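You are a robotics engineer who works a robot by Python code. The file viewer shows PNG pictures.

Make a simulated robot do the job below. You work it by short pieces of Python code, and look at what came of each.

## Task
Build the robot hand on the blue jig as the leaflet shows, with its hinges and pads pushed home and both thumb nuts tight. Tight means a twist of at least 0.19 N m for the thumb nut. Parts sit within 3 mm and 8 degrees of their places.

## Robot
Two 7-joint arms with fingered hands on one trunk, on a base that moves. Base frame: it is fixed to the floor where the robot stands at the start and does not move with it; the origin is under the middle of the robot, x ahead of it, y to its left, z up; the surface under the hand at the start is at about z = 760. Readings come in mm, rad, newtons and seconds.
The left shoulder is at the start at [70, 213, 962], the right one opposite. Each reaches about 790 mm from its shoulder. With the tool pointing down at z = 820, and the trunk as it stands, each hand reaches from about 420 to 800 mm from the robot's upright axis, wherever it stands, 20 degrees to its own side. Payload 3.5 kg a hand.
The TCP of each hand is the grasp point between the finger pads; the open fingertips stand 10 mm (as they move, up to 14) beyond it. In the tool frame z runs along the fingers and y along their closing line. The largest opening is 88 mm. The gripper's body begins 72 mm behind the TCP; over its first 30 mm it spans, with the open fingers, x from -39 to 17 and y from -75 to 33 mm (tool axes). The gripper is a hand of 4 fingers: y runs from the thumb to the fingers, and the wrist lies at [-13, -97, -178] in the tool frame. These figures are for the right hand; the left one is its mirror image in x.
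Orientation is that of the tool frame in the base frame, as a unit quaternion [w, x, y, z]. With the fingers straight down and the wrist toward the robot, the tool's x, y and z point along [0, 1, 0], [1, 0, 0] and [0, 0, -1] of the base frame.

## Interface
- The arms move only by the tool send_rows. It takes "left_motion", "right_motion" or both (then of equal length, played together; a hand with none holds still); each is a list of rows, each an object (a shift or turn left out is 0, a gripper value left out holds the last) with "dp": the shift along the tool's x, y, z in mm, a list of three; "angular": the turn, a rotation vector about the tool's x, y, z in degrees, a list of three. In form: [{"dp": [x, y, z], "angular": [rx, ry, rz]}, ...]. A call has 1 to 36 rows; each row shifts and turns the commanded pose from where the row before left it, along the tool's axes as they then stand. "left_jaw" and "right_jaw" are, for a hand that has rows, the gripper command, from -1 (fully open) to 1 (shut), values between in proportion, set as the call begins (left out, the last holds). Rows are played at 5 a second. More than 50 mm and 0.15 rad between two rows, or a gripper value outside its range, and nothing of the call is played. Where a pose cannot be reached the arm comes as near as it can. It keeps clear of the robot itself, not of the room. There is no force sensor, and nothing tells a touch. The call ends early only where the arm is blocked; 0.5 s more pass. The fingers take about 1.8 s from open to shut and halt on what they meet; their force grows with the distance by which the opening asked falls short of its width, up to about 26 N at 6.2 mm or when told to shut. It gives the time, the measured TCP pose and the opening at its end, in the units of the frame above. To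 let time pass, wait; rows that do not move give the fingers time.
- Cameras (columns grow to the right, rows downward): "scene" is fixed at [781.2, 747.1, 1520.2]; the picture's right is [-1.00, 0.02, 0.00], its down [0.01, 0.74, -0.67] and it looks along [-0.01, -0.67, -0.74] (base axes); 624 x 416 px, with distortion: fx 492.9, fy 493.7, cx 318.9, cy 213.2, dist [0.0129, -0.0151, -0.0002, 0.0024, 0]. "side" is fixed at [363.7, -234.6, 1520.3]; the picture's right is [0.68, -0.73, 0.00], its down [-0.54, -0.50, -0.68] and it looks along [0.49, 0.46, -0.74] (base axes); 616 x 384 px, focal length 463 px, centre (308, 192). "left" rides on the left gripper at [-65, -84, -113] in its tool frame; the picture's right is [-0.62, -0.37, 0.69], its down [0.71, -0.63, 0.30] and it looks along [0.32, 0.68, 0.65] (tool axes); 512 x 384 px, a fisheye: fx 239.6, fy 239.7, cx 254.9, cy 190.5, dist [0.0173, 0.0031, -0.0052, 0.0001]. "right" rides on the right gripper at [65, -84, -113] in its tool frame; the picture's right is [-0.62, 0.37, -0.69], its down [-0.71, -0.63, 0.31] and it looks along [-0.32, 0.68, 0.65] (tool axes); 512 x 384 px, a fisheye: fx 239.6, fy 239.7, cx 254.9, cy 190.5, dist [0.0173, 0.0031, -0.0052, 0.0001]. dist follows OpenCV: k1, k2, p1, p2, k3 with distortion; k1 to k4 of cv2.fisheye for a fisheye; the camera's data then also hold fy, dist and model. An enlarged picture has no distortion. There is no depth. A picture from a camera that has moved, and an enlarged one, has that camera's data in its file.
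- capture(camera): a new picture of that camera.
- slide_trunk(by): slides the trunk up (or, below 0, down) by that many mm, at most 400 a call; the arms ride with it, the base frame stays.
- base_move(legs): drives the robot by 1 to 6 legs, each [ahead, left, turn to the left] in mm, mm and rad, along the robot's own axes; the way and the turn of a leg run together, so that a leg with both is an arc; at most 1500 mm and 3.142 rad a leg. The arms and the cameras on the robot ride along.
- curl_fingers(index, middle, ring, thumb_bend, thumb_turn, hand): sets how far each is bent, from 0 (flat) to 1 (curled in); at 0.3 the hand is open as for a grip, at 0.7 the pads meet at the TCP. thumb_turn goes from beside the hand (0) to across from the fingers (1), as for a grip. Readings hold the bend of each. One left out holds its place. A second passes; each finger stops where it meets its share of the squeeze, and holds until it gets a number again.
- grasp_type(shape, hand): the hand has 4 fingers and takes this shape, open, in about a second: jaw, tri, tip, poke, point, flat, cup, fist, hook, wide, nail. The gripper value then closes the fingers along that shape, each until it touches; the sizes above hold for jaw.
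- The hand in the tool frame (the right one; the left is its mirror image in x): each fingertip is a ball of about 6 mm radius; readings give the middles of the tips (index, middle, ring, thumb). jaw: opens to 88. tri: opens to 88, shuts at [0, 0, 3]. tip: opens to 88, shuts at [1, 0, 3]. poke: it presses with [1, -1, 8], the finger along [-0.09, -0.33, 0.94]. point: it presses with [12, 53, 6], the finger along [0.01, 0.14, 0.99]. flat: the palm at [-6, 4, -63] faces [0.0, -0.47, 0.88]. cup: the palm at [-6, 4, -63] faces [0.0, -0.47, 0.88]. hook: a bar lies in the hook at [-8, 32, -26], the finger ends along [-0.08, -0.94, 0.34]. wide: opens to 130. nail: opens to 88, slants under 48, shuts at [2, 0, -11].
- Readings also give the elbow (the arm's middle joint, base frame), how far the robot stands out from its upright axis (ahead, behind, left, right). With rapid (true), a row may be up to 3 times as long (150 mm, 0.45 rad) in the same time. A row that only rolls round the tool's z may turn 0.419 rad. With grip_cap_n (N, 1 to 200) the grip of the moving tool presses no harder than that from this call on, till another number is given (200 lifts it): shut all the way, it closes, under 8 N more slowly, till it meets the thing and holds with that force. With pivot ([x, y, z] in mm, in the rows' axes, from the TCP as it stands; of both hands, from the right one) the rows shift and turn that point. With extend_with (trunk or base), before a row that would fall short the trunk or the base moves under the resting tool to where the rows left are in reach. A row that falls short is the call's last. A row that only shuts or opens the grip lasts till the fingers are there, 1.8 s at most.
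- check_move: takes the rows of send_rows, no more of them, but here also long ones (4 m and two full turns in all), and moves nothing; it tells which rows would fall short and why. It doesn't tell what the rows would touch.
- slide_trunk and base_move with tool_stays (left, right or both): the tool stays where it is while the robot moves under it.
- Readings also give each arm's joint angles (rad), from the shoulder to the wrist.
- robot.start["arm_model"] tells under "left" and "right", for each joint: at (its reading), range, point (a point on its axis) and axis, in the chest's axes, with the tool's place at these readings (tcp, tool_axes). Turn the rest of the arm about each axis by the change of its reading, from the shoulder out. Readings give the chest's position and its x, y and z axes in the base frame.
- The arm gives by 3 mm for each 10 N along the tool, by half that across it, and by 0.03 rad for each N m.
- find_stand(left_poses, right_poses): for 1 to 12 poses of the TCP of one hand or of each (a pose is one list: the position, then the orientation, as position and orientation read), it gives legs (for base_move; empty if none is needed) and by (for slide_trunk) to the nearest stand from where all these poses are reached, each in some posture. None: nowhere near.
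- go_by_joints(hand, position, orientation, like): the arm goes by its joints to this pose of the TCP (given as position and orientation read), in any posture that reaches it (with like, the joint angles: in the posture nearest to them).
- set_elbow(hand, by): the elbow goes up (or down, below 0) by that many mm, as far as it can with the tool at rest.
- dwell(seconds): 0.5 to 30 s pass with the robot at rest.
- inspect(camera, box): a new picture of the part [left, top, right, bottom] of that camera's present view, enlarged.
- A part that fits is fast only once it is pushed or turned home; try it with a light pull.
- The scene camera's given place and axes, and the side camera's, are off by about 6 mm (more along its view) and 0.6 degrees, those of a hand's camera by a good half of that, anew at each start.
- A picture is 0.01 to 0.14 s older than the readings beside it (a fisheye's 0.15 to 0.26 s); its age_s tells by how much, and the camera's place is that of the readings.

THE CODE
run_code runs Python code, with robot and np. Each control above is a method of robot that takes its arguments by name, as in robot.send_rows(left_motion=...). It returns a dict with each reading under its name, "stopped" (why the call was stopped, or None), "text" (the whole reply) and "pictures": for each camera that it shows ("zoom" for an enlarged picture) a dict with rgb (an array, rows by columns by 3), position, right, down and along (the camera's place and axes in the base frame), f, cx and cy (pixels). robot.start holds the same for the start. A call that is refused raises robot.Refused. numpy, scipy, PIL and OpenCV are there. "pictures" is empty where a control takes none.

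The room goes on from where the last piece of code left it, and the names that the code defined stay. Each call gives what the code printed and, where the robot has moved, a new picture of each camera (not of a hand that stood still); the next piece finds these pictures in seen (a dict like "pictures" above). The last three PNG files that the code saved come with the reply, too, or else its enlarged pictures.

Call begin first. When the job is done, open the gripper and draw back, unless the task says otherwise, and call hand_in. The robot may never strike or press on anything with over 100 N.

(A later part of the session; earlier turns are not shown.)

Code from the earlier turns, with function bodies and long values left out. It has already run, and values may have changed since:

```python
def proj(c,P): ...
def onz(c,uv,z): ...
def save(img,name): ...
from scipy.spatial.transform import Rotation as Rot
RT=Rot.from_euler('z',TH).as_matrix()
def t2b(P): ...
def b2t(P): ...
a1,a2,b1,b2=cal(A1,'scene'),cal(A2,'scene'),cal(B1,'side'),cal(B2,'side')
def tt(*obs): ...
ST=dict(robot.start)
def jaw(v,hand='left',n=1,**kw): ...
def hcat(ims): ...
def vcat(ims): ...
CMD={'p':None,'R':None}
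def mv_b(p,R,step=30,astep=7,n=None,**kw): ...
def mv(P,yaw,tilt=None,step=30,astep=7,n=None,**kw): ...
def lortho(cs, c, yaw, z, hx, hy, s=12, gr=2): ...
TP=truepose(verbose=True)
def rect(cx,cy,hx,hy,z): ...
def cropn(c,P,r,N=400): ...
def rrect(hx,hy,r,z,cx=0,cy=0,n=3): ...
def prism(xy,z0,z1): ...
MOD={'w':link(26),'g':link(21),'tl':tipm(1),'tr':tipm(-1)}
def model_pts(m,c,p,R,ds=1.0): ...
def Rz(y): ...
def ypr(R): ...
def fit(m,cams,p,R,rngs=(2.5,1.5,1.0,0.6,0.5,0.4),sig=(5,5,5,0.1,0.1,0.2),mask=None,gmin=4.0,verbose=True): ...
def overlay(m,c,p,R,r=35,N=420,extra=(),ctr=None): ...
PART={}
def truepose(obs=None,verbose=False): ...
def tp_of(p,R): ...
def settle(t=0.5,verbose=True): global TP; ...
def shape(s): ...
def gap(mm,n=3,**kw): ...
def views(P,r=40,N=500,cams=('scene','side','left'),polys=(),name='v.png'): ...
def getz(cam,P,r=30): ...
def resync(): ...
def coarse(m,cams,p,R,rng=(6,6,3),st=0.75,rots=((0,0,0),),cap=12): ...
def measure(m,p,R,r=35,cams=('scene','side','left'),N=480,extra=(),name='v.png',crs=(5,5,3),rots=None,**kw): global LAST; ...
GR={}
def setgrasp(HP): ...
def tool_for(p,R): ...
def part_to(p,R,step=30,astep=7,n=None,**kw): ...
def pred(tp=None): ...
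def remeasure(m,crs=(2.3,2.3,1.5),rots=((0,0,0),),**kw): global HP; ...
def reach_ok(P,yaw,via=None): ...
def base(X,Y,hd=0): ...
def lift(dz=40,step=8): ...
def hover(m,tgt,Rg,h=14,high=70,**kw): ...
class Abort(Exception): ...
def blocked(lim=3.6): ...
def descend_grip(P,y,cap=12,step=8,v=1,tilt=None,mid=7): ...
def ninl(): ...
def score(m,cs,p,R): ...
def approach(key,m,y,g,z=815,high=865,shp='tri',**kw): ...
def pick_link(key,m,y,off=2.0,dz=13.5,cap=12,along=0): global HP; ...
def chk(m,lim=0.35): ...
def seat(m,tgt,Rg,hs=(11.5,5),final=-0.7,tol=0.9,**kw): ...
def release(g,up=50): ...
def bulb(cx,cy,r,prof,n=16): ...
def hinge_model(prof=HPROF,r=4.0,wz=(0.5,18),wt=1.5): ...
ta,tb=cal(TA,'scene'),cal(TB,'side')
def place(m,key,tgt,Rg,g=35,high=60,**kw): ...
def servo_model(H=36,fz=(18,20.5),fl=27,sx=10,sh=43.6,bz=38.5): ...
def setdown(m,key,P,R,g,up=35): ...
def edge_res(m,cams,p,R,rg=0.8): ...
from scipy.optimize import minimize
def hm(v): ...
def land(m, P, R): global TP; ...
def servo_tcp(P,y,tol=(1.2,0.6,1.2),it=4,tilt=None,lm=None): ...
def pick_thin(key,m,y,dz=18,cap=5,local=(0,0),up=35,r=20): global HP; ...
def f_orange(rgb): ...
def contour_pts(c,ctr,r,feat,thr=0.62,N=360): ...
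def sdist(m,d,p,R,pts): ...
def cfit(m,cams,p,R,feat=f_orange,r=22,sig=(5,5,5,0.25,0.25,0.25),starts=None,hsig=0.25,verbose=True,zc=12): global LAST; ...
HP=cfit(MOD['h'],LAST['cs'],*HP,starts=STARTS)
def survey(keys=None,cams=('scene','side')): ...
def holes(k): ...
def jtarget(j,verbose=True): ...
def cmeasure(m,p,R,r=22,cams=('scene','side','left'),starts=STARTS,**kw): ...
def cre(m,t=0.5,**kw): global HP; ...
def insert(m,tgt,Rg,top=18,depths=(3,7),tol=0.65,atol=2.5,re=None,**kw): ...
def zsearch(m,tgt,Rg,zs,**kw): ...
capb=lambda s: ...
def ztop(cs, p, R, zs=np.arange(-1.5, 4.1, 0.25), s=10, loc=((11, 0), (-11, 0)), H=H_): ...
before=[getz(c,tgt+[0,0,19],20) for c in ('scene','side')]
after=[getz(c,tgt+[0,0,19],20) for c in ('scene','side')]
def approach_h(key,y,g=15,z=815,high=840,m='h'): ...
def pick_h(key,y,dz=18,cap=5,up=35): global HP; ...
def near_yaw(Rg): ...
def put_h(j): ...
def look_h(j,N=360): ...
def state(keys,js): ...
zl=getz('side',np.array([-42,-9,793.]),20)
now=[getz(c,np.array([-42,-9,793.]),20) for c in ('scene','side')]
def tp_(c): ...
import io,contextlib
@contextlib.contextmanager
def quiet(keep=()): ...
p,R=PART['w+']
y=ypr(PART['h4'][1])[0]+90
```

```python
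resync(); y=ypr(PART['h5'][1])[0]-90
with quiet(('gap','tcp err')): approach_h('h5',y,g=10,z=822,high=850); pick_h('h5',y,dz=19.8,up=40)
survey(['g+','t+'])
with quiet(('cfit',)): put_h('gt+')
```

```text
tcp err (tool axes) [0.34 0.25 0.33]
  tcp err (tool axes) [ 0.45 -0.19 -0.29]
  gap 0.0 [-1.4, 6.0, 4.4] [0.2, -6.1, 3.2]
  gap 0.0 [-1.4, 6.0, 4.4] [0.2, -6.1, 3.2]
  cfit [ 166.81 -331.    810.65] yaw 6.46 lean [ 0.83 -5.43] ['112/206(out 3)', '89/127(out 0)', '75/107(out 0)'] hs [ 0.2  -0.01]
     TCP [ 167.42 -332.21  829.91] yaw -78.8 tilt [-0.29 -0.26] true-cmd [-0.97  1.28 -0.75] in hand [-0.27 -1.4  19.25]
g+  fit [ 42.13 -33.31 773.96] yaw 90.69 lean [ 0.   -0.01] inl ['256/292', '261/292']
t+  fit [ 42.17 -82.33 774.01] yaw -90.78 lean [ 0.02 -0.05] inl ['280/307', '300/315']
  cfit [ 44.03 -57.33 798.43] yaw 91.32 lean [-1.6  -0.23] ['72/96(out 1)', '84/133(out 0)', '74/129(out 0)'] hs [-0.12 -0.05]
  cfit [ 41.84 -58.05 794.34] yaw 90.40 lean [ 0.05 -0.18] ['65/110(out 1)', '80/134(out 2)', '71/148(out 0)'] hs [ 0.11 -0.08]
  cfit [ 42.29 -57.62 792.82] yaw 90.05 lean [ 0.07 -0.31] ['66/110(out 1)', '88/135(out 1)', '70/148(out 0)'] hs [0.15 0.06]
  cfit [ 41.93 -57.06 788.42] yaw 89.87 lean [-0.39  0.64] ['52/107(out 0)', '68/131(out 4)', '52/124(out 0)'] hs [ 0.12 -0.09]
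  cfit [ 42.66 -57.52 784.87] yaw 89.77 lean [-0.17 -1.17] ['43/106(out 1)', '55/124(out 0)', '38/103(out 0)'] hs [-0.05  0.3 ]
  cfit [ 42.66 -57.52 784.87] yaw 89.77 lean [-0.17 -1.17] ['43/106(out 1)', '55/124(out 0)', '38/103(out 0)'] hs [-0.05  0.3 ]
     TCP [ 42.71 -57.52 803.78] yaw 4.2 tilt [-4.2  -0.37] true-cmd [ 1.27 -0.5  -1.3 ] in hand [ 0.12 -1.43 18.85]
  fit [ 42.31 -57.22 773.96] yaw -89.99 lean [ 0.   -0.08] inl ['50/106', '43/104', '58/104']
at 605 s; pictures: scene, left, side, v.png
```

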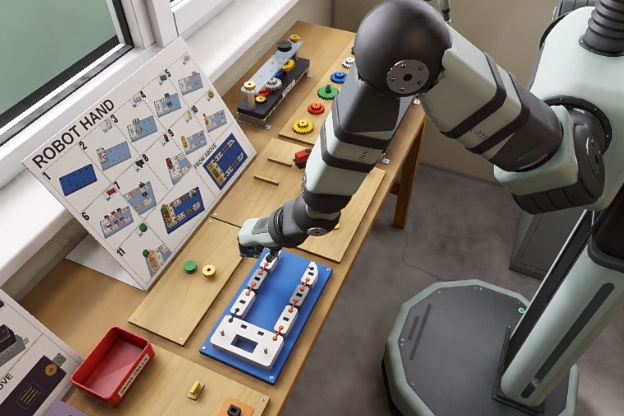

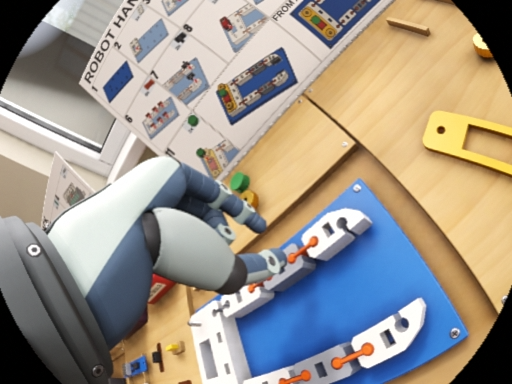

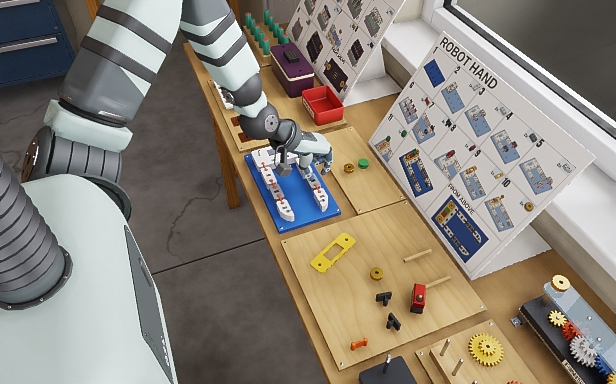

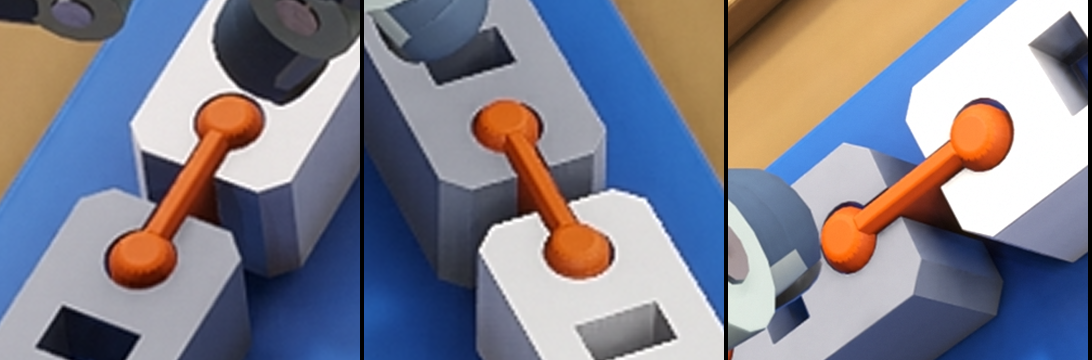

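```python
pb,e=tt((a1,(1027,66)),(b1,(657,1035))); print('pin base',pb,e)
zs=np.arange(800,900,1.0); uv=proj(b1,t2b(np.c_[np.full(100,pb[0]),np.full(100,pb[1]),zs])); print('pin top z',zs[np.linalg.norm(uv-(685,933),axis=1).argmin()])
print('board corners',b2t(onz(a1,[(925,65),(1105,118)],pb[2])))
resync(); c,yy,_=tp_of(CMD['p'],CMD['R'])
print(reach_ok([-28,-399.6,789],-92,[([c[0],c[1],850],yy),([-28,-330,850],-92),([-28,-399.6,850],-92)]))
```

```text
pin base [ -19.84 -465.06  807.58] [0.13, 0.13]
pin top z 870.0
board corners [[  15.79 -449.62  807.58]
 [ -57.   -448.28  807.58]]
True
at 605 s; pictures: scene, side
```

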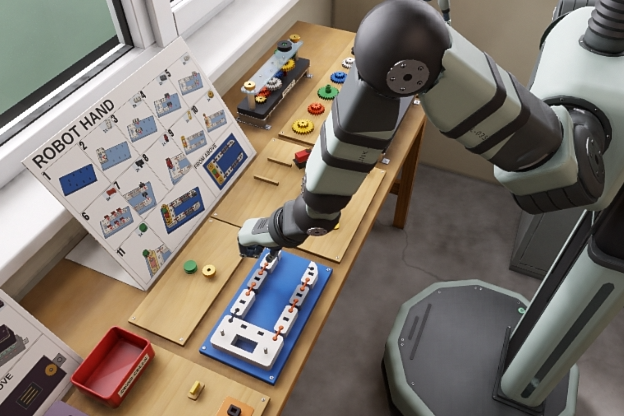

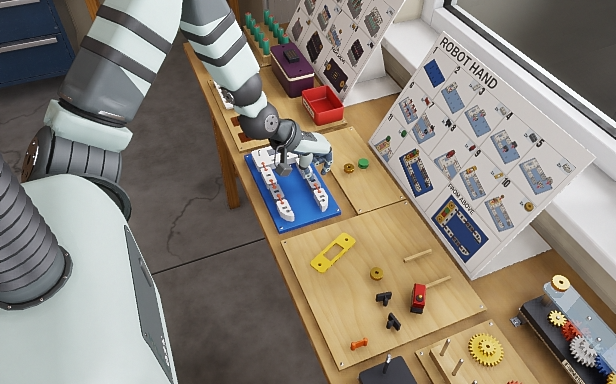

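```python
mv([c[0],c[1],850],yy,step=12); gap(12); mv([-28,-330,850],-92,astep=6)
y=ypr(PART['h6'][1])[0]-90
with quiet(('gap','tcp err')): approach_h('h6',y,g=12,z=818,high=850); pick_h('h6',y,dz=18.5,up=40)
p,R=pred(); part_to([p[0],p[1]+70,825],R,step=15); settle(0.5,False); resync()
survey(['palm','w+'])
with quiet(('cfit',)): put_h('pw+')
```

```text
tcp err (tool axes) [-0.51 -0.19 -0.63]
  tcp err (tool axes) [-1.15  0.34  1.07]
  gap 0.0 [-0.6, 3.7, 4.1] [-0.5, -6.4, 2.9]
  gap 0.0 [-0.6, 3.7, 4.1] [-0.5, -6.4, 2.9]
  cfit [ -27.1  -397.77  811.6 ] yaw -8.25 lean [ 0.14 -5.72] ['109/224(out 4)', '52/85(out 0)', '72/104(out 0)'] hs [ 0.13 -0.02]
     TCP [ -28.42 -399.81  828.98] yaw -92.5 tilt [-0.07 -0.12] true-cmd [0.9  0.12 0.57] in hand [ 1.26 -2.12 17.37]
palm  fit [ -0.18  80.   774.01] yaw -179.49 lean [ 0.01 -0.05] inl ['750/757', '664/757']
w+  fit [ 41.85  20.19 774.  ] yaw 89.53 lean [-0.   -0.01] inl ['295/322', '262/322']
  cfit [ 41.33  49.69 795.63] yaw 92.95 lean [ 2.4 -0.4] ['54/115(out 0)', '90/149(out 0)', '70/114(out 0)'] hs [0.01 0.09]
  cfit [ 41.83  50.33 793.92] yaw 89.72 lean [0.17 0.13] ['58/91(out 0)', '79/149(out 0)', '74/135(out 0)'] hs [0.08 0.14]
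  cfit [ 41.96  49.42 794.57] yaw 89.60 lean [0.05 0.2 ] ['53/90(out 0)', '86/150(out 0)', '73/135(out 0)'] hs [-0.02  0.07]
  cfit [ 41.83  48.47 788.72] yaw 88.57 lean [-1.87  0.36] ['49/84(out 0)', '70/144(out 1)', '44/125(out 0)'] hs [0.13 0.06]
  cfit [ 42.6   49.83 784.98] yaw 89.81 lean [-0.58 -0.67] ['28/91(out 0)', '60/141(out 3)', '35/106(out 0)'] hs [ 0.05 -0.26]
  cfit [ 42.6   49.83 784.98] yaw 89.81 lean [-0.58 -0.67] ['28/91(out 0)', '60/141(out 3)', '35/106(out 0)'] hs [ 0.05 -0.26]
     TCP [ 42.56  48.42 802.28] yaw 5.0 tilt [-6.67  0.14] true-cmd [ 0.1   0.42 -0.13] in hand [ 1.35 -1.85 17.2 ]
  fit [ 41.85  49.51 773.96] yaw -89.90 lean [-0.11 -0.13] inl ['58/104', '46/108', '64/104']
at 639 s; pictures: scene, left, side, v.png
```

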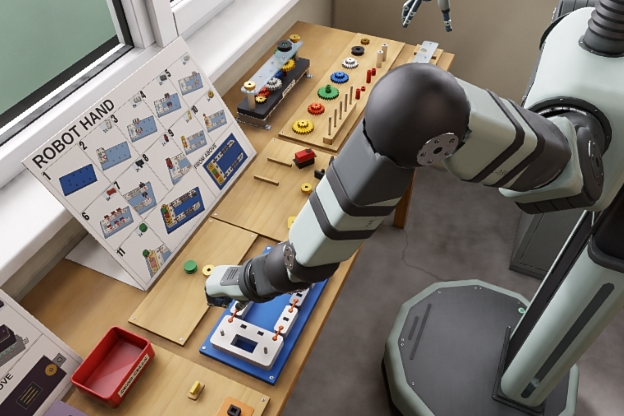

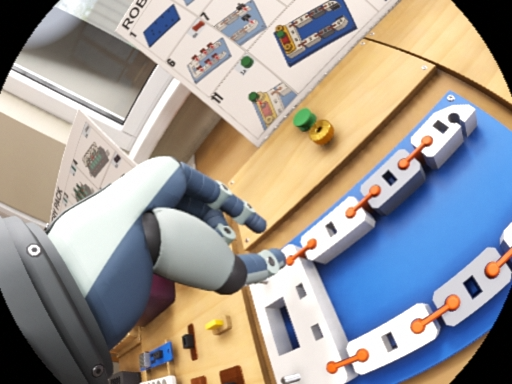

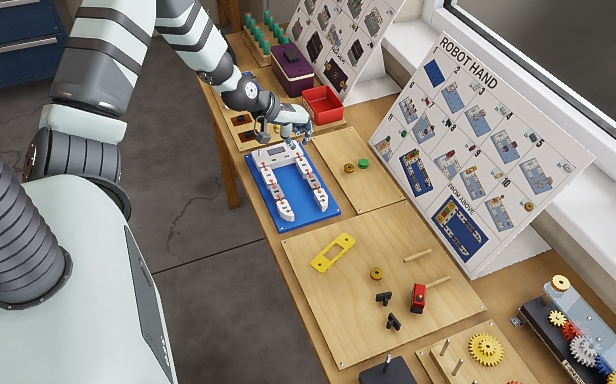

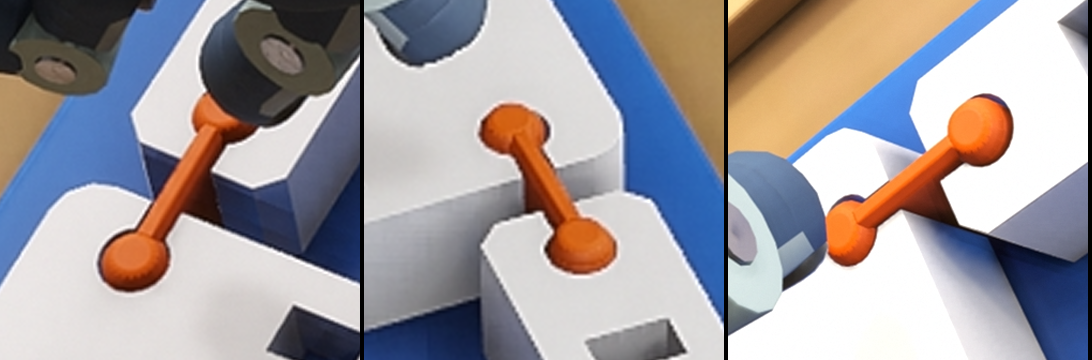

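```python
def press(P,y,ztop,F=25,tol=(0.7,1.2,1.5),up=14):
    # shut fingertips come down on a top at height ztop
    Q=np.array([P[0],P[1],ztop+12.]); resync(); mv(Q+[0,0,8],y,step=20); settle(0.5,False); resync(); mv(Q,y,step=4); servo_tcp(Q,y,tol=tol)
    resync(); Q0=b2t(CMD['p']); z1=ztop+6.5-F*0.3
    mv([Q0[0],Q0[1],ztop+5],y,step=2); mv([Q0[0],Q0[1],z1],y,step=2); settle(0.8,False); d=(TP[0]-CMD['p'])@RT
    print('  pressed at',b2t(TP[0]),'F~%.0f N'%(d[2]/0.3),ST['left_fingertips'][0],ST['left_fingertips'][3])
    im=views(np.array([P[0],P[1],ztop]),22,260,cams=('left',),name=None)
    mv([Q0[0],Q0[1],ztop+12+up],y,step=5); settle(0.5,False); return im
resync(); jaw(1,grip_cap_n=5); c=b2t(CMD['p']); mv([c[0],c[1]-10,835],0); 
ims=[]
if reach_ok([42,49,800],-90,[([42,39,835],-90)]):
    mv([42,39,835],-90,astep=6); settle(0.5,False)
    for j in ['pw+','wg+','gt+','gt-','wg-','pw-']:
        print(j); ims.append(press(jtarget(j,False)[0],-90,794))
    save(hcat(ims),'v.png')
```

```text
pw+
  tcp err (tool axes) [-0.32 -0.91  0.49]
  pressed at [ 40.77  50.42 800.92] F~26 N [-1.3, 2.1, 2.8] [0.6, -5.9, 1.9]
wg+
  tcp err (tool axes) [0.59 0.9  0.09]
  pressed at [ 42.19  -9.39 801.39] F~28 N [-1.3, 2.1, 2.8] [-0.2, -6.4, 2.2]
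gt+
  tcp err (tool axes) [-0.03  1.08  0.77]
  pressed at [ 43.92 -57.69 801.88] F~30 N [-1.6, 2.3, 3.0] [-0.2, -6.4, 2.2]
gt-
  tcp err (tool axes) [-0.37 -1.12 -0.72]
  pressed at [-41.31 -57.58 801.32] F~28 N [-1.6, 2.3, 3.0] [-0.2, -6.4, 2.2]
wg-
  tcp err (tool axes) [0.05 0.31 0.8 ]
  pressed at [-42.24 -10.3  801.47] F~28 N [-1.6, 2.3, 3.0] [-0.2, -6.4, 2.2]
pw-
  tcp err (tool axes) [-0.29 -0.4  -0.23]
  pressed at [-42.53  48.02 800.49] F~25 N [-1.6, 2.3, 3.0] [1.3, -6.5, 1.6]
at 699 s; pictures: scene, left, side, v.png
```

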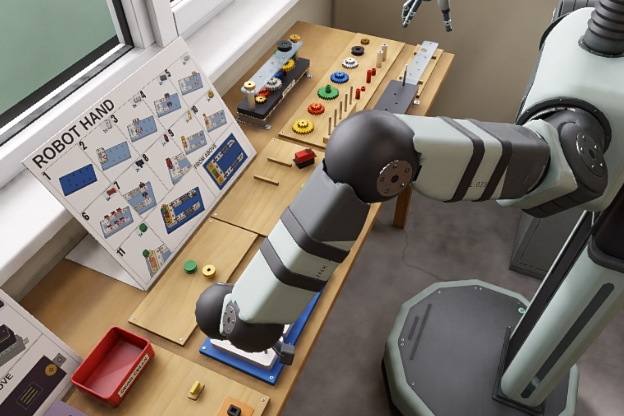

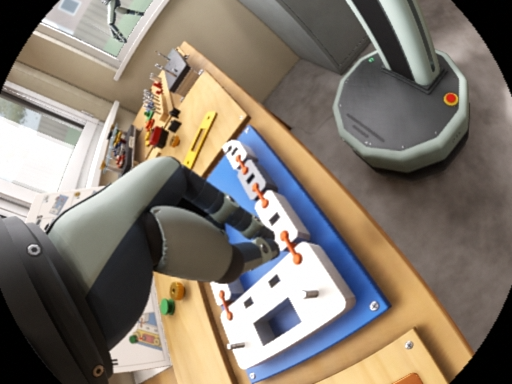

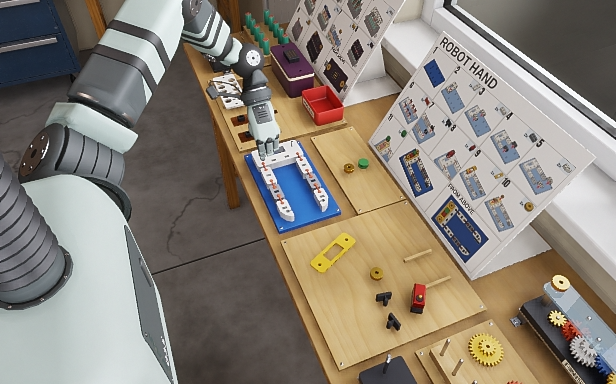

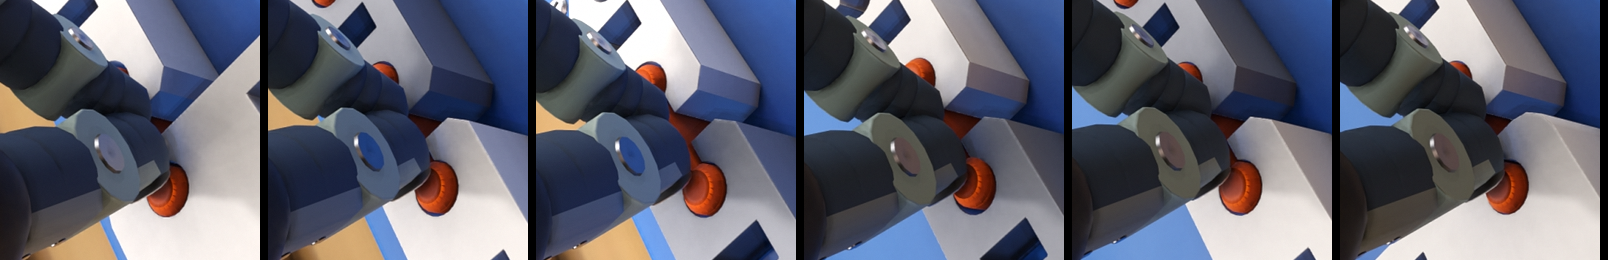

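```python
resync(); c=b2t(CMD['p']); mv([c[0],c[1],850],-90,step=12); mv([30,-250,870],0,astep=6); gap(20); settle(0.5,False)
survey()
def enh(im,g=0.55): return (255*(im/255.)**g).astype(np.uint8)
cs=[getz(c,np.array([45,-365,782.]),40) for c in ('scene','side','left')]
save(enh(vcat([hcat([lortho([c],(49.7,-347.7),90,791,20,20,11,2) for c in cs]),hcat([lortho([c],(34.3,-387.75),0,791,20,20,11,2) for c in cs])])),'v.png')
save(enh(hcat([cropn(c,np.array([45,-365,782.]),42,600)['rgb'] for c in cs])),'v2.png')
```

```text
palm  fit [ -0.13  79.93 774.  ] yaw -179.10 lean [0.01 0.04] inl ['751/757', '182/757']
w+  fit [ 42.17  20.13 774.  ] yaw 89.09 lean [-0.    0.01] inl ['290/322', '18/322']
w-  fit [-42.17  19.64 773.99] yaw 89.99 lean [ 0.01 -0.01] inl ['306/322', '265/322']
g+  fit [ 42.18 -33.01 774.  ] yaw 89.99 lean [ 0.03 -0.01] inl ['256/292', '13/292']
g-  fit [-42.11 -33.05 773.99] yaw -89.62 lean [ 0.04 -0.02] inl ['263/292', '239/292']
t+  fit [ 42.19 -82.38 773.99] yaw -89.77 lean [-0.02 -0.02] inl ['287/307', '34/315']
t-  fit [-42.19 -82.41 773.99] yaw -89.94 lean [ 0.   -0.04] inl ['267/287', '293/295']
at 706 s; pictures: scene, left, side, v.png, v2.png
```

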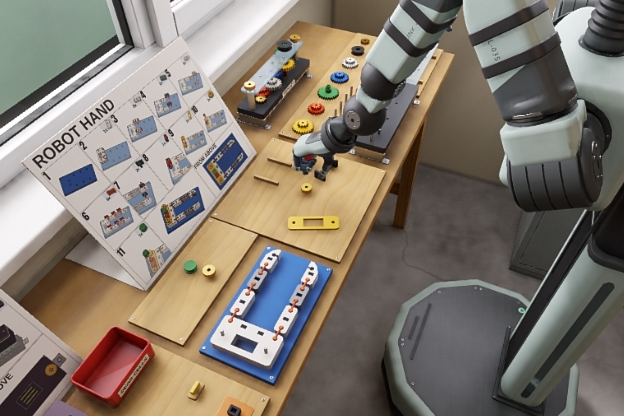

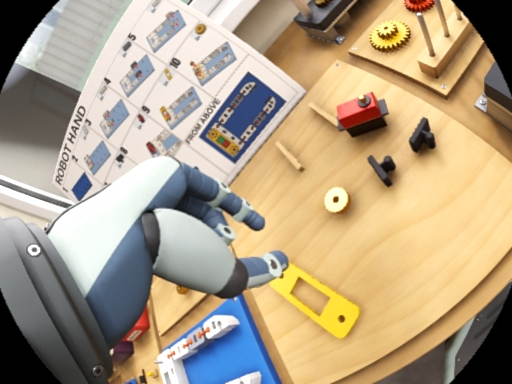

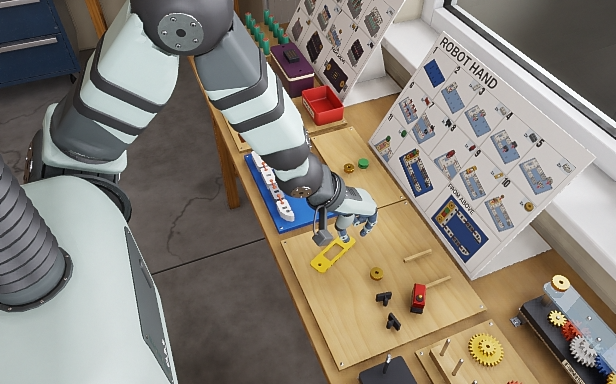

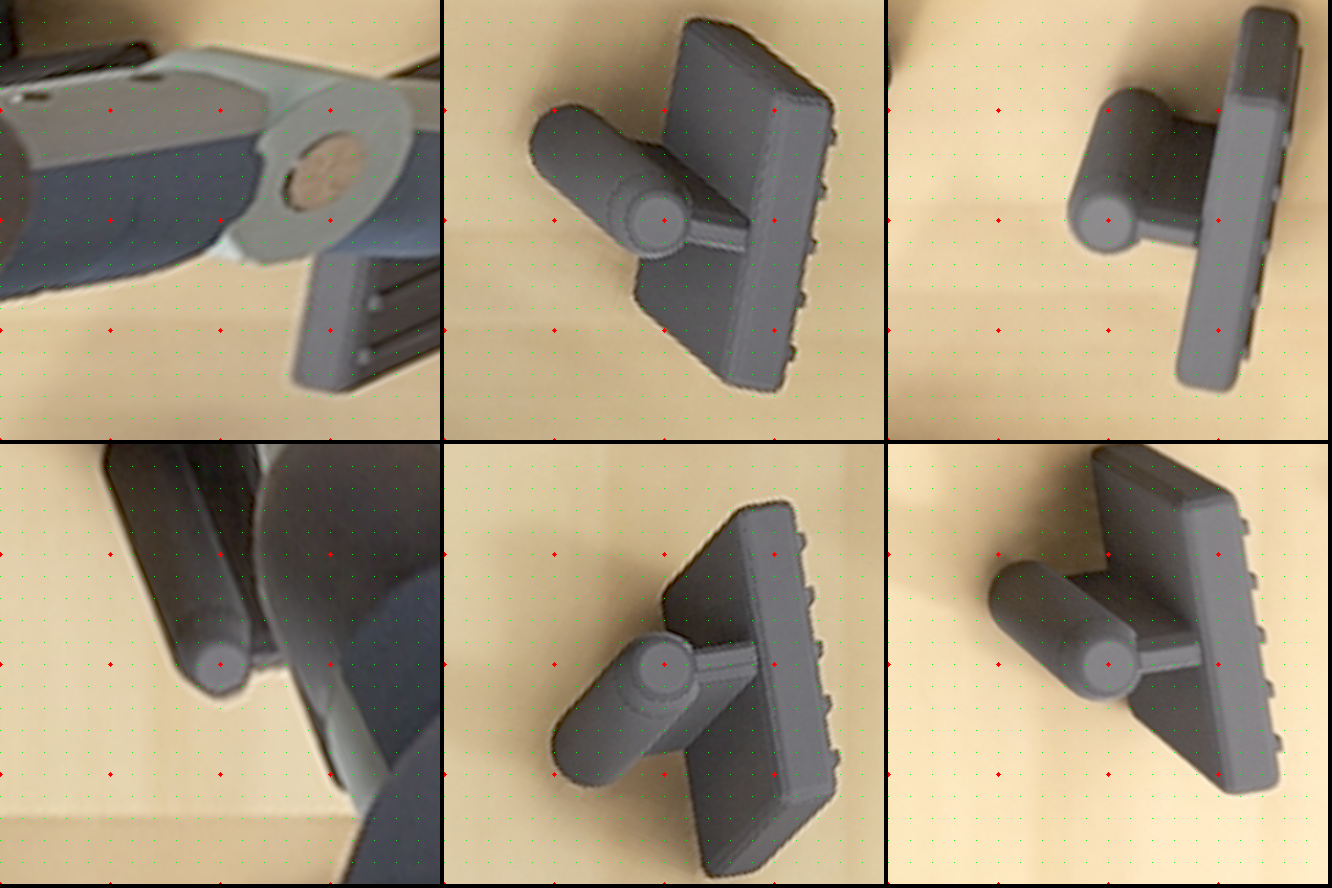

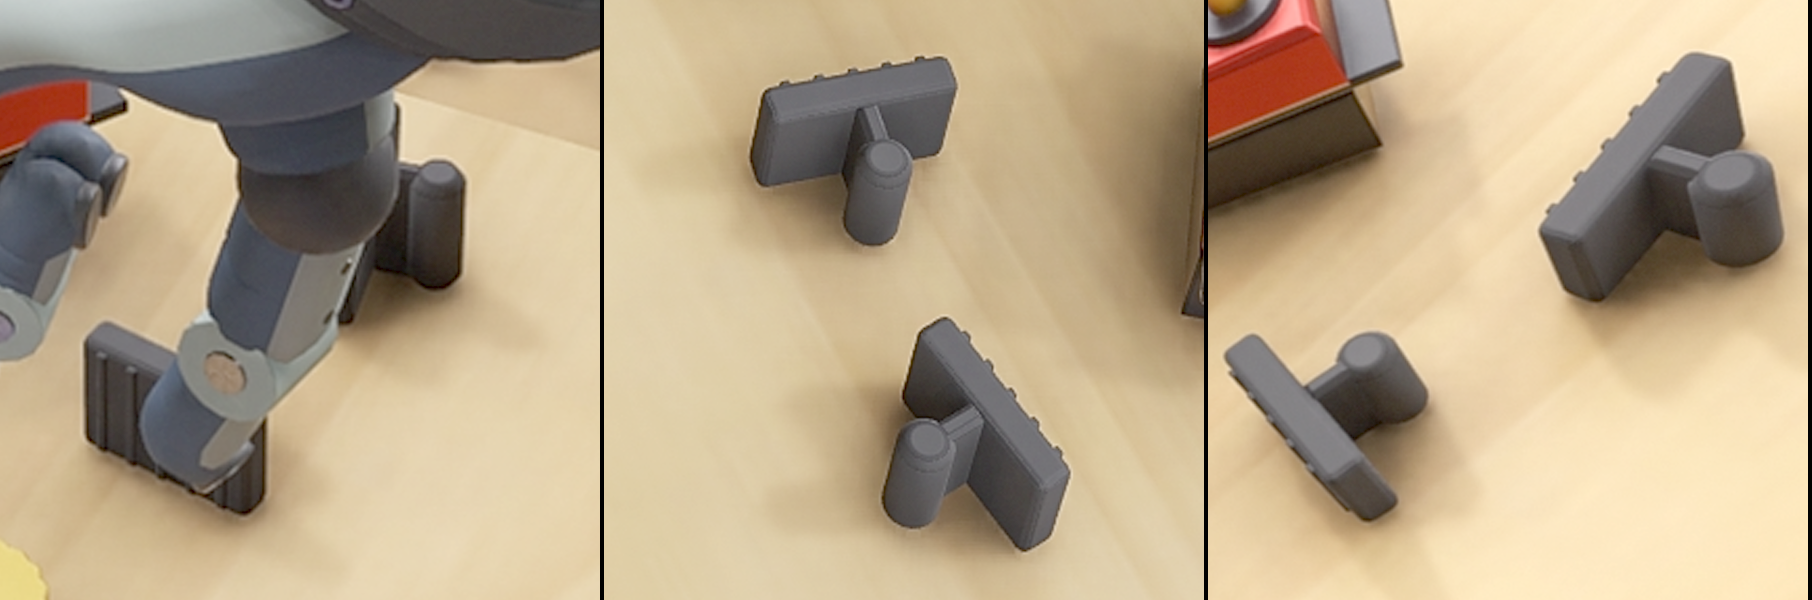

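```python
def rbox(x0,x1,hy,z0,z1,c):
    return np.r_[prism(rrect((x1-x0)/2,hy,c*1.2,0,(x0+x1)/2)[:,:2],z0+c,z1-c),prism(rect((x0+x1)/2,0,(x1-x0)/2-c,hy-c,0)[:4,:2],z0,z1)]
def pm(v):
    H,x0,x1,hy,z0,z1,c=v; cb=1.15; prof=[(-cb,0),(-cb*0.3,cb*0.7),(0,cb*1.6),(0,H-cb*1.6),(-cb*0.3,H-cb*0.7),(-cb,H)]
    return dict(hulls=[bulb(0,0,3.97,prof),rbox(x0,x1,hy,z0,z1,c),rbox(2,10,1.6,0.7,19.5,0.6)])
v=np.array([20,8.4,13.4,13.5,0,20,0.6]); PART['pad1']=(np.array([49.7,-347.7,771]),Rz(79.5)); PART['pad2']=(np.array([34.3,-387.75,771]),Rz(9))
for it in range(2):
    for k in('pad1','pad2'): PART[k]=fit(pm(v),[ta,tb],*PART[k],rngs=(1.2,0.8,0.6,0.5),sig=(5,5,0.02,0.002,0.002,0.2),verbose=it==1)
    o=minimize(lambda v:-sum(edge_res(pm(v),[ta,tb],*PART[k]).sum() for k in('pad1','pad2')),v,method='Nelder-Mead',options=dict(maxfev=250,initial_simplex=np.r_[[v],v+0.3*np.eye(7)])); v=o.x; print(v,o.fun)
MOD['pad']=pm(v); PV=v
for k in('pad1','pad2'): PART[k]=fit(MOD['pad'],[ta,tb],*PART[k],rngs=(0.8,0.6,0.5),sig=(5,5,0.02,0.002,0.002,0.2))
resync(); p,R=PART['pad1']; y=ypr(R)[0]-90; pc=p+R@np.array([10.9,0,0])
gap(36); mv([pc[0],pc[1],850],y); mv([pc[0],pc[1],822],y,step=12); settle()
q=measure('pad',p,R,r=24,crs=None,sig=(5,5,0.02,0.002,0.002,0.2),name=None); save(enh(LAST['im']),'v.png')
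```

```text
[20.16  8.28 13.95 13.64  0.17 19.98  0.65] -278.7230529785156
  fit [  49.83 -347.79  771.  ] yaw 78.98 lean [-0.03  0.01] inl ['102/128', '115/138']
  fit [  34.68 -387.88  771.  ] yaw 8.56 lean [-0.05  0.02] inl ['84/130', '127/139']
[20.02  8.29 14.08 13.77  0.02 19.86  0.83] -328.93212890625
  fit [  49.85 -347.83  771.  ] yaw 79.03 lean [-0.03  0.01] inl ['121/125', '124/136']
  fit [  34.64 -387.93  771.  ] yaw 8.62 lean [-0.06  0.03] inl ['89/128', '127/137']
  pnp ['U4'] res 0.1 d [-0.56 -0.17 -0.17]
  TCP [  52.5  -336.44  823.03] yaw -11.17 tilt [0.04 0.08] true-cmd [0.57 0.69 1.03] gap 36.1
  fit [  49.84 -347.79  771.  ] yaw 78.79 lean [-0.04 -0.01] inl ['119/124', '112/136', '41/133']
at 710 s; pictures: scene, left, side, v.png
```

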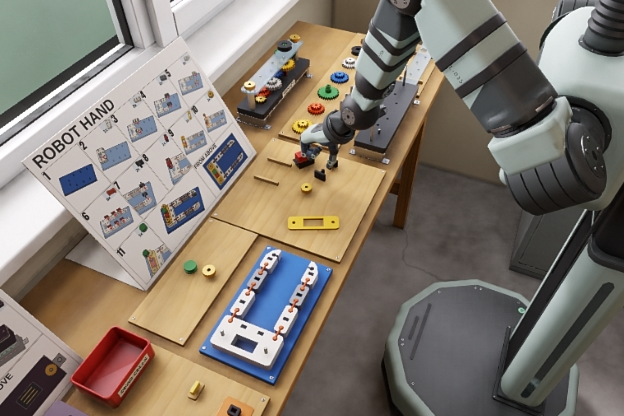

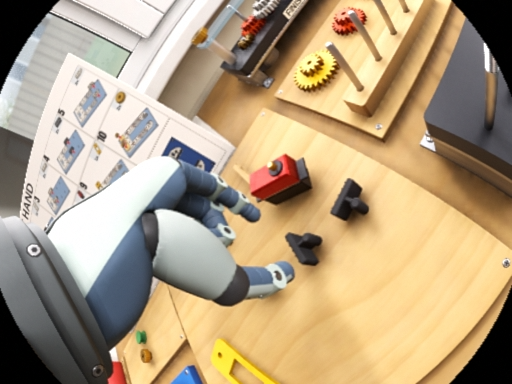

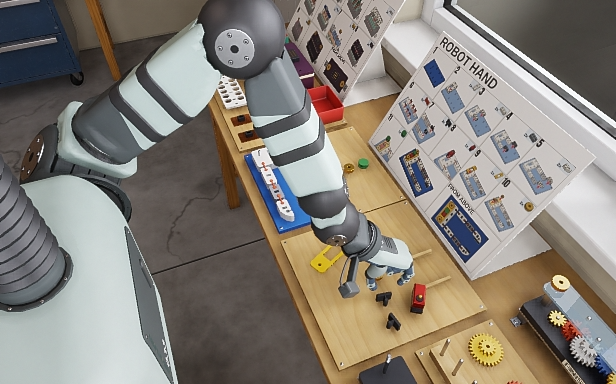

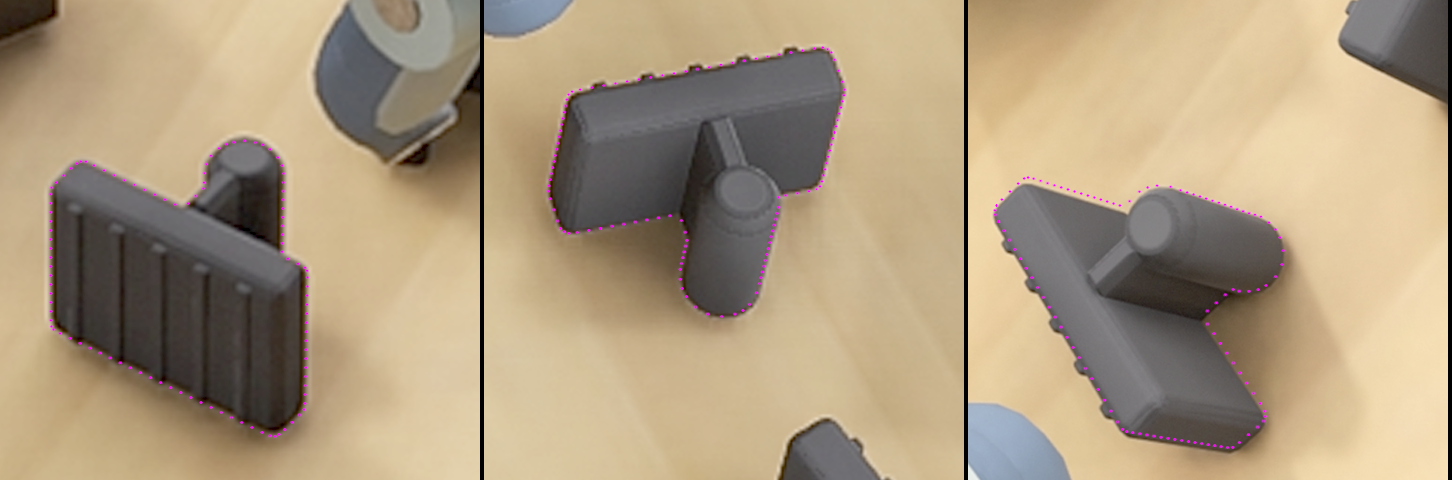

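```python
def pmeasure(p,R,crs=(2.3,2.3,1.5),rots=((0,0,0),),r=24,N=420,**kw):
    cs=[getz(c,p+R@np.array([7,0,10.]),r) for c in ('scene','side','left')]
    for c in cs: c['rgb']=enh(c['rgb'],0.6)
    if crs: p,R=coarse(MOD['pad'],cs,p,R,crs,0.6,rots)
    kw.setdefault('sig',(5,5,5,0.2,0.2,0.2))
    q=fit(MOD['pad'],cs,p,R,rngs=(1.0,0.8,0.6,0.5,0.4,0.4),gmin=3,**kw)
    global LAST; LAST=dict(cs=cs,im=hcat([overlay(MOD['pad'],c,*q,r=r,N=N,ctr=q[0]+q[1]@np.array([7,0,10.])) for c in cs])); save(LAST['im'],'v.png'); return q
R27=[(a,b,c) for a in(-4,0,4) for b in(-4,0,4) for c in(-4,0,4)]
def pre(m='pad',rots=R27,**kw):
    global HP
    settle(0.5,False); HP=pmeasure(*pred(),rots=rots,**kw); p,y,tl=tp_of(*TP); d=(TP[0]-CMD['p'])@RT; setgrasp(HP)
    print('     TCP',p,'yaw %.1f'%y,'tilt',tl[:2],'true-cmd',d,'in hand',GR['p'],'gap',ST['left_finger_gap'])
    if sorted(score('pad',LAST['cs'],*HP))[-2]<0.3: raise Abort('poor fit')
def pick_pad(key,y,dz=17.5,cap=6):
    m='pad'; p,R=PART[key]; P=p+R@np.array([11.1,0,dz])
    resync(); mv(P+[0,0,13],y,step=8); servo_tcp(P+[0,0,13],y,tol=(2,1.5,2),it=2,lm=(m,p,R))
    resync(); mv(P,y,step=5); servo_tcp(P,y,tol=(0.55,0.9,1.2),lm=(m,p,R),it=6)
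    jaw(1,n=2,grip_cap_n=cap); settle(0.6,False); print('  gap',ST['left_finger_gap'],ST['left_fingertips'][0],ST['left_fingertips'][3])
    setgrasp((p,R)); lift(38); pre(crs=(3,3,2))
pick_pad('pad1',y)
```

```text
tcp err (tool axes) [ 0.42 -0.11  0.13]
  tcp err (tool axes) [-0.36  0.07  0.03]
  gap 26.2 [-0.4, 18.6, 3.0] [0.6, -18.8, 1.6]
  fit [  51.77 -348.81  808.55] yaw 79.80 lean [-0.54 -1.13] inl ['107/124', '91/135', '79/128']
     TCP [  53.87 -338.23  826.47] yaw -10.6 tilt [-0.08 -0.41] true-cmd [ 1.41 -0.89 -0.51] in hand [-10.66  -0.14  18.  ] gap 24.6
at 717 s; pictures: scene, left, side, v.png
```

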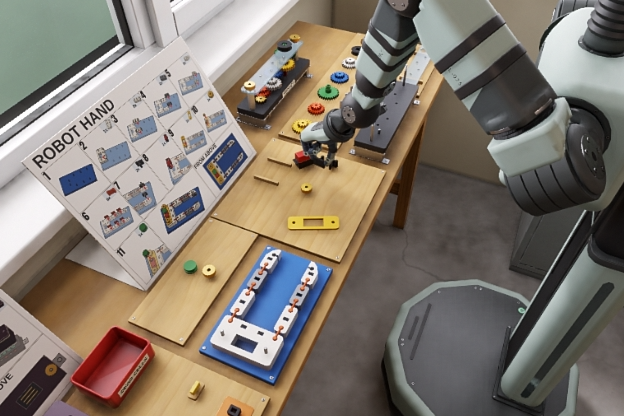

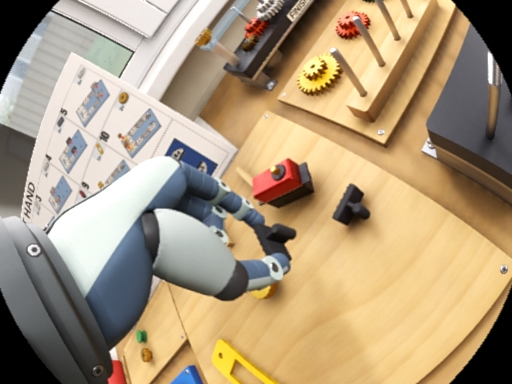

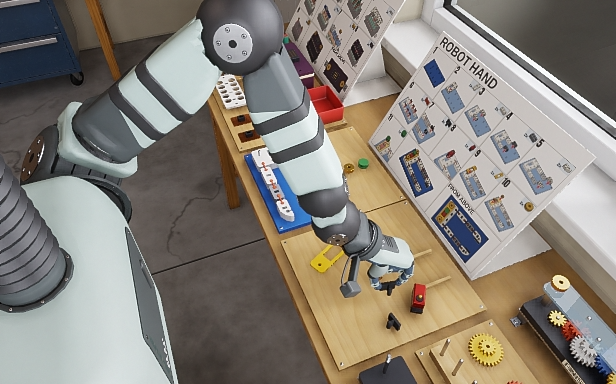

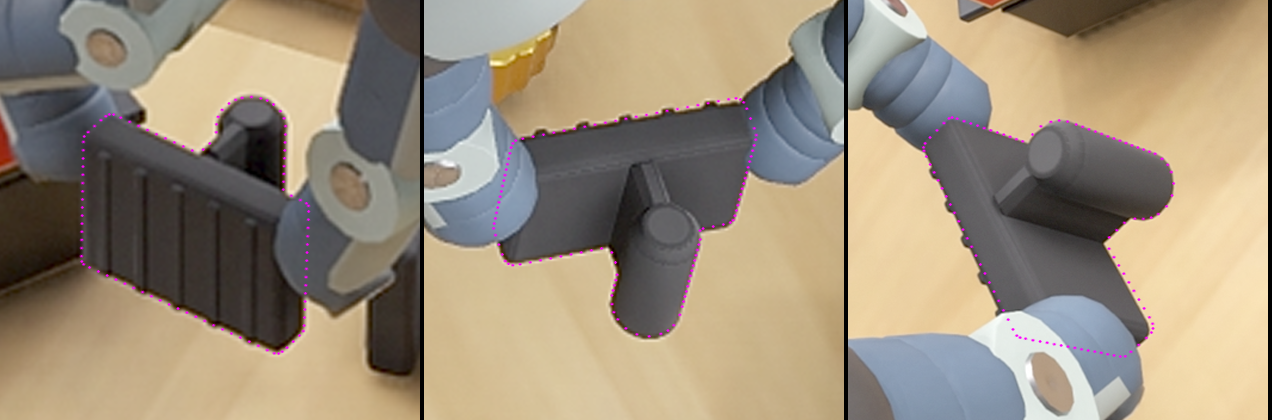

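```python
def ptarget(k):
    p,R=PART[k]; sg=1 if k=='t-' else -1; t=p+R@np.array([11,3*sg,0]); t[2]=774; Rg=Rz(ypr(R)[0]+90*sg); return t+0.15*Rg[:,0],Rg
def put_pad(k):
    tgt,Rg=ptarget(k); print(tgt,ypr(Rg)[0]); p,R=pred()
    P,y,_=tp_of(*tool_for(np.r_[tgt[:2],825],Rg))
    if not reach_ok(P-[0,0,40],y,[(P,y)]): raise Abort('reach')
    part_to([p[0],p[1],825],R,step=12); part_to(np.r_[tgt[:2],825],Rg,step=25,astep=6); part_to(tgt+[0,0,23],Rg,step=10); pre()
    insert('pad',tgt,Rg,re=pre,tol=0.6,atol=2.2,depths=(3,6.5))
survey(['t+','t-'])
put_pad('t+')
```

```text
t+  fit [ 42.19 -82.38 773.99] yaw -89.77 lean [-0.02 -0.  ] inl ['287/307', '8/315']
t-  fit [-42.19 -82.41 774.  ] yaw -89.92 lean [-0.   -0.04] inl ['266/287', '294/295']
[ 39.08 -93.39 774.  ] -179.77109585838423
  fit [ 38.25 -92.48 795.11] yaw 178.92 lean [-0.23  0.5 ] inl ['42/130', '60/129', '76/127']
     TCP [ 27.21 -91.75 812.65] yaw 89.6 tilt [ 0.04 -1.45] true-cmd [-0.71  1.39 -2.04] in hand [-10.6   -0.63  17.81] gap 24.6
  fit [ 38.83 -93.38 794.15] yaw -179.86 lean [-0.53 -0.32] inl ['42/129', '66/128', '71/127']
     TCP [ 27.79 -93.07 811.73] yaw 91.1 tilt [-0.38 -1.24] true-cmd [-0.31 -0.    0.34] in hand [-10.64  -0.64  17.82] gap 24.6
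  fit [ 39.64 -92.35 791.53] yaw -176.77 lean [-0.44 -0.2 ] inl ['39/129', '71/127', '79/127']
     TCP [ 27.9  -92.63 809.22] yaw 91.1 tilt [-0.23 -0.8 ] true-cmd [-0.31  0.37  2.54] in hand [-11.49  -0.01  17.86] gap 24.8
Traceback (most recent call last):
  File "code75", line 11, in <module>
    put_pad('t+')
    ~~~~~~~^^^^^^
  File "code75", line 9, in put_pad
    insert('pad',tgt,Rg,re=pre,tol=0.6,atol=2.2,depths=(3,6.5))
    ~~~~~~^^^^^^^^^^^^^^^^^^^^^^^^^^^^^^^^^^^^^^^^^^^^^^^^^^^^^
  File "code58", line 12, in insert
    if HP[0][2]-(tgt[2]+top-d)>2.3: raise Abort('stuck')
                                    ^^^^^^^^^^^^^^^^^^^^
Abort: stuck
at 726 s; pictures: scene, left, side, v.png
```

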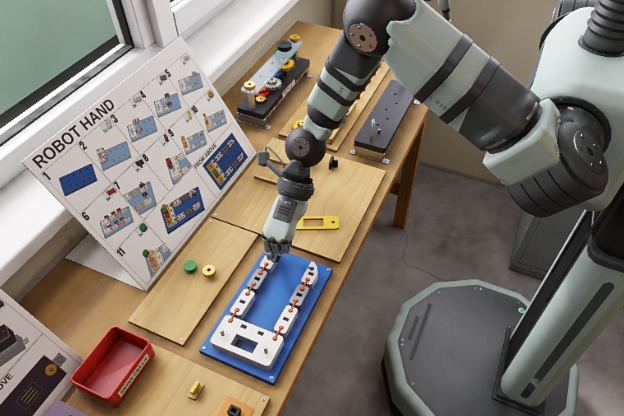

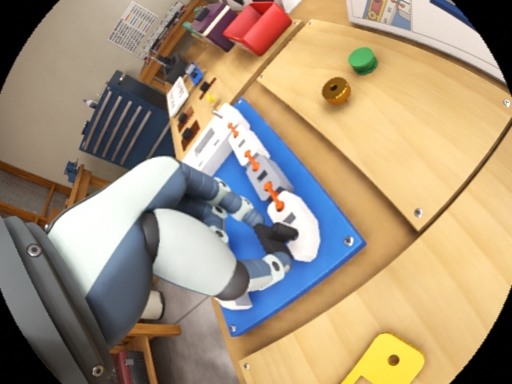

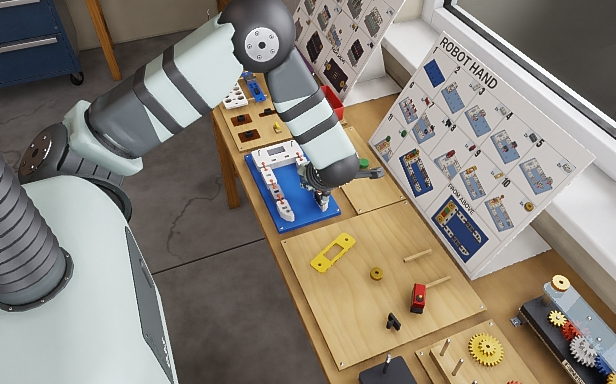

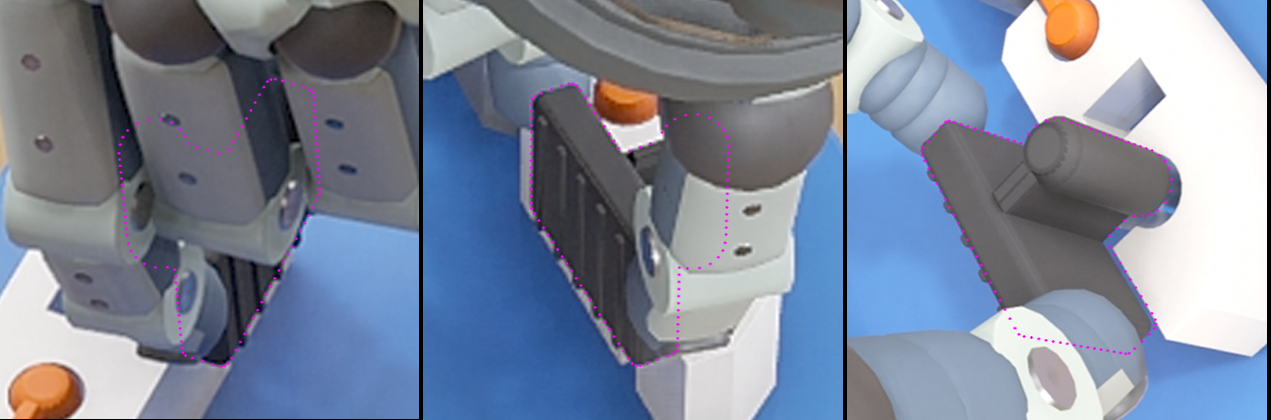

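```python
def insert2(m,tgt,Rg,top=18,depths=(3,6.5),tol=0.6,atol=2.2,re=None,tries=4,h=1.3,**kw):
    re=re or cre; tgt=np.array(tgt,float); zt=tgt[2]+top
    for t in range(tries):
        for k in range(8):
            e=np.linalg.norm((HP[0]-tgt)[:2]); a=np.degrees(Rot.from_matrix(HP[1]@Rg.T).magnitude())
            if e<tol*(1 if k<5 else 1.5) and a<atol and -0.3<HP[0][2]-zt<2.6: break
            part_to(tgt+[0,0,top+h],Rg,step=4); re(m,**kw)
        else: raise Abort('no convergence')
        # straight down from the pose as it stands
        mv_b(TP[0]-[0,0,HP[0][2]-zt+depths[0]-0.5],TP[1],step=2); re(m,**kw)
        if HP[0][2]<zt-1.4: break
        print('  caught; retry'); mv_b(TP[0]+[0,0,4],TP[1],step=3); re(m,**kw)
    else: raise Abort('stuck')
    for d in depths[1:]:
        part_to(tgt+[0,0,top-d],Rg,step=2.5); re(m,**kw)
        if HP[0][2]-(zt-d)>2.3: raise Abort('stuck deep')
tgt,Rg=ptarget('t+')
mv_b(TP[0]+[0,0,5],TP[1],step=3); pre()
insert2('pad',tgt,Rg,re=pre)
```

```text
fit [ 38.92 -93.05 796.35] yaw -177.45 lean [ 0.24 -0.93] inl ['38/128', '58/127', '76/128']
     TCP [ 27.42 -93.32 814.25] yaw 91.1 tilt [-0.23 -0.78] true-cmd [-0.48 -0.69  0.03] in hand [-11.25  -0.01  18.06] gap 23.3
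  fit [ 38.65 -94.09 793.31] yaw 178.13 lean [-1.11  0.65] inl ['55/130', '67/129', '71/128']
     TCP [ 27.48 -93.12 811.01] yaw 88.8 tilt [ 0.87 -1.15] true-cmd [-0.04 -0.22 -0.14] in hand [-10.83  -0.46  17.93] gap 23.6
  fit [ 38.72 -93.9  793.34] yaw -179.46 lean [ 0.3  -0.36] inl ['44/128', '72/127', '66/128']
     TCP [ 27.94 -93.54 811.31] yaw 91.0 tilt [0.26 0.07] true-cmd [-0.3  -0.51  0.09] in hand [-10.79  -0.47  17.96] gap 23.6
  fit [ 38.88 -93.47 793.18] yaw 179.82 lean [1.36 0.4 ] inl ['45/129', '68/126', '74/128']
     TCP [ 28.25 -92.69 811.05] yaw 90.6 tilt [ 0.64 -0.06] true-cmd [ 0.04  0.17 -0.17] in hand [-10.6   -0.68  17.89] gap 23.6
  fit [ 38.91 -92.71 790.09] yaw 179.73 lean [0.2  0.72] inl ['46/130', '75/128', '53/128']
     TCP [ 28.19 -92.   808.18] yaw 90.5 tilt [ 0.6  -0.08] true-cmd [-0.06  0.7   0.81] in hand [-10.69  -0.62  18.11] gap 23.6
  fit [ 39.53 -92.74 785.55] yaw -178.00 lean [1.68 0.27] inl ['52/128', '77/126', '53/127']
     TCP [ 28.99 -92.58 803.59] yaw 91.1 tilt [-0.06 -0.26] true-cmd [0.69 0.43 0.03] in hand [-10.45  -0.38  18.09] gap 24.2
at 733 s; pictures: scene, left, side, v.png
```

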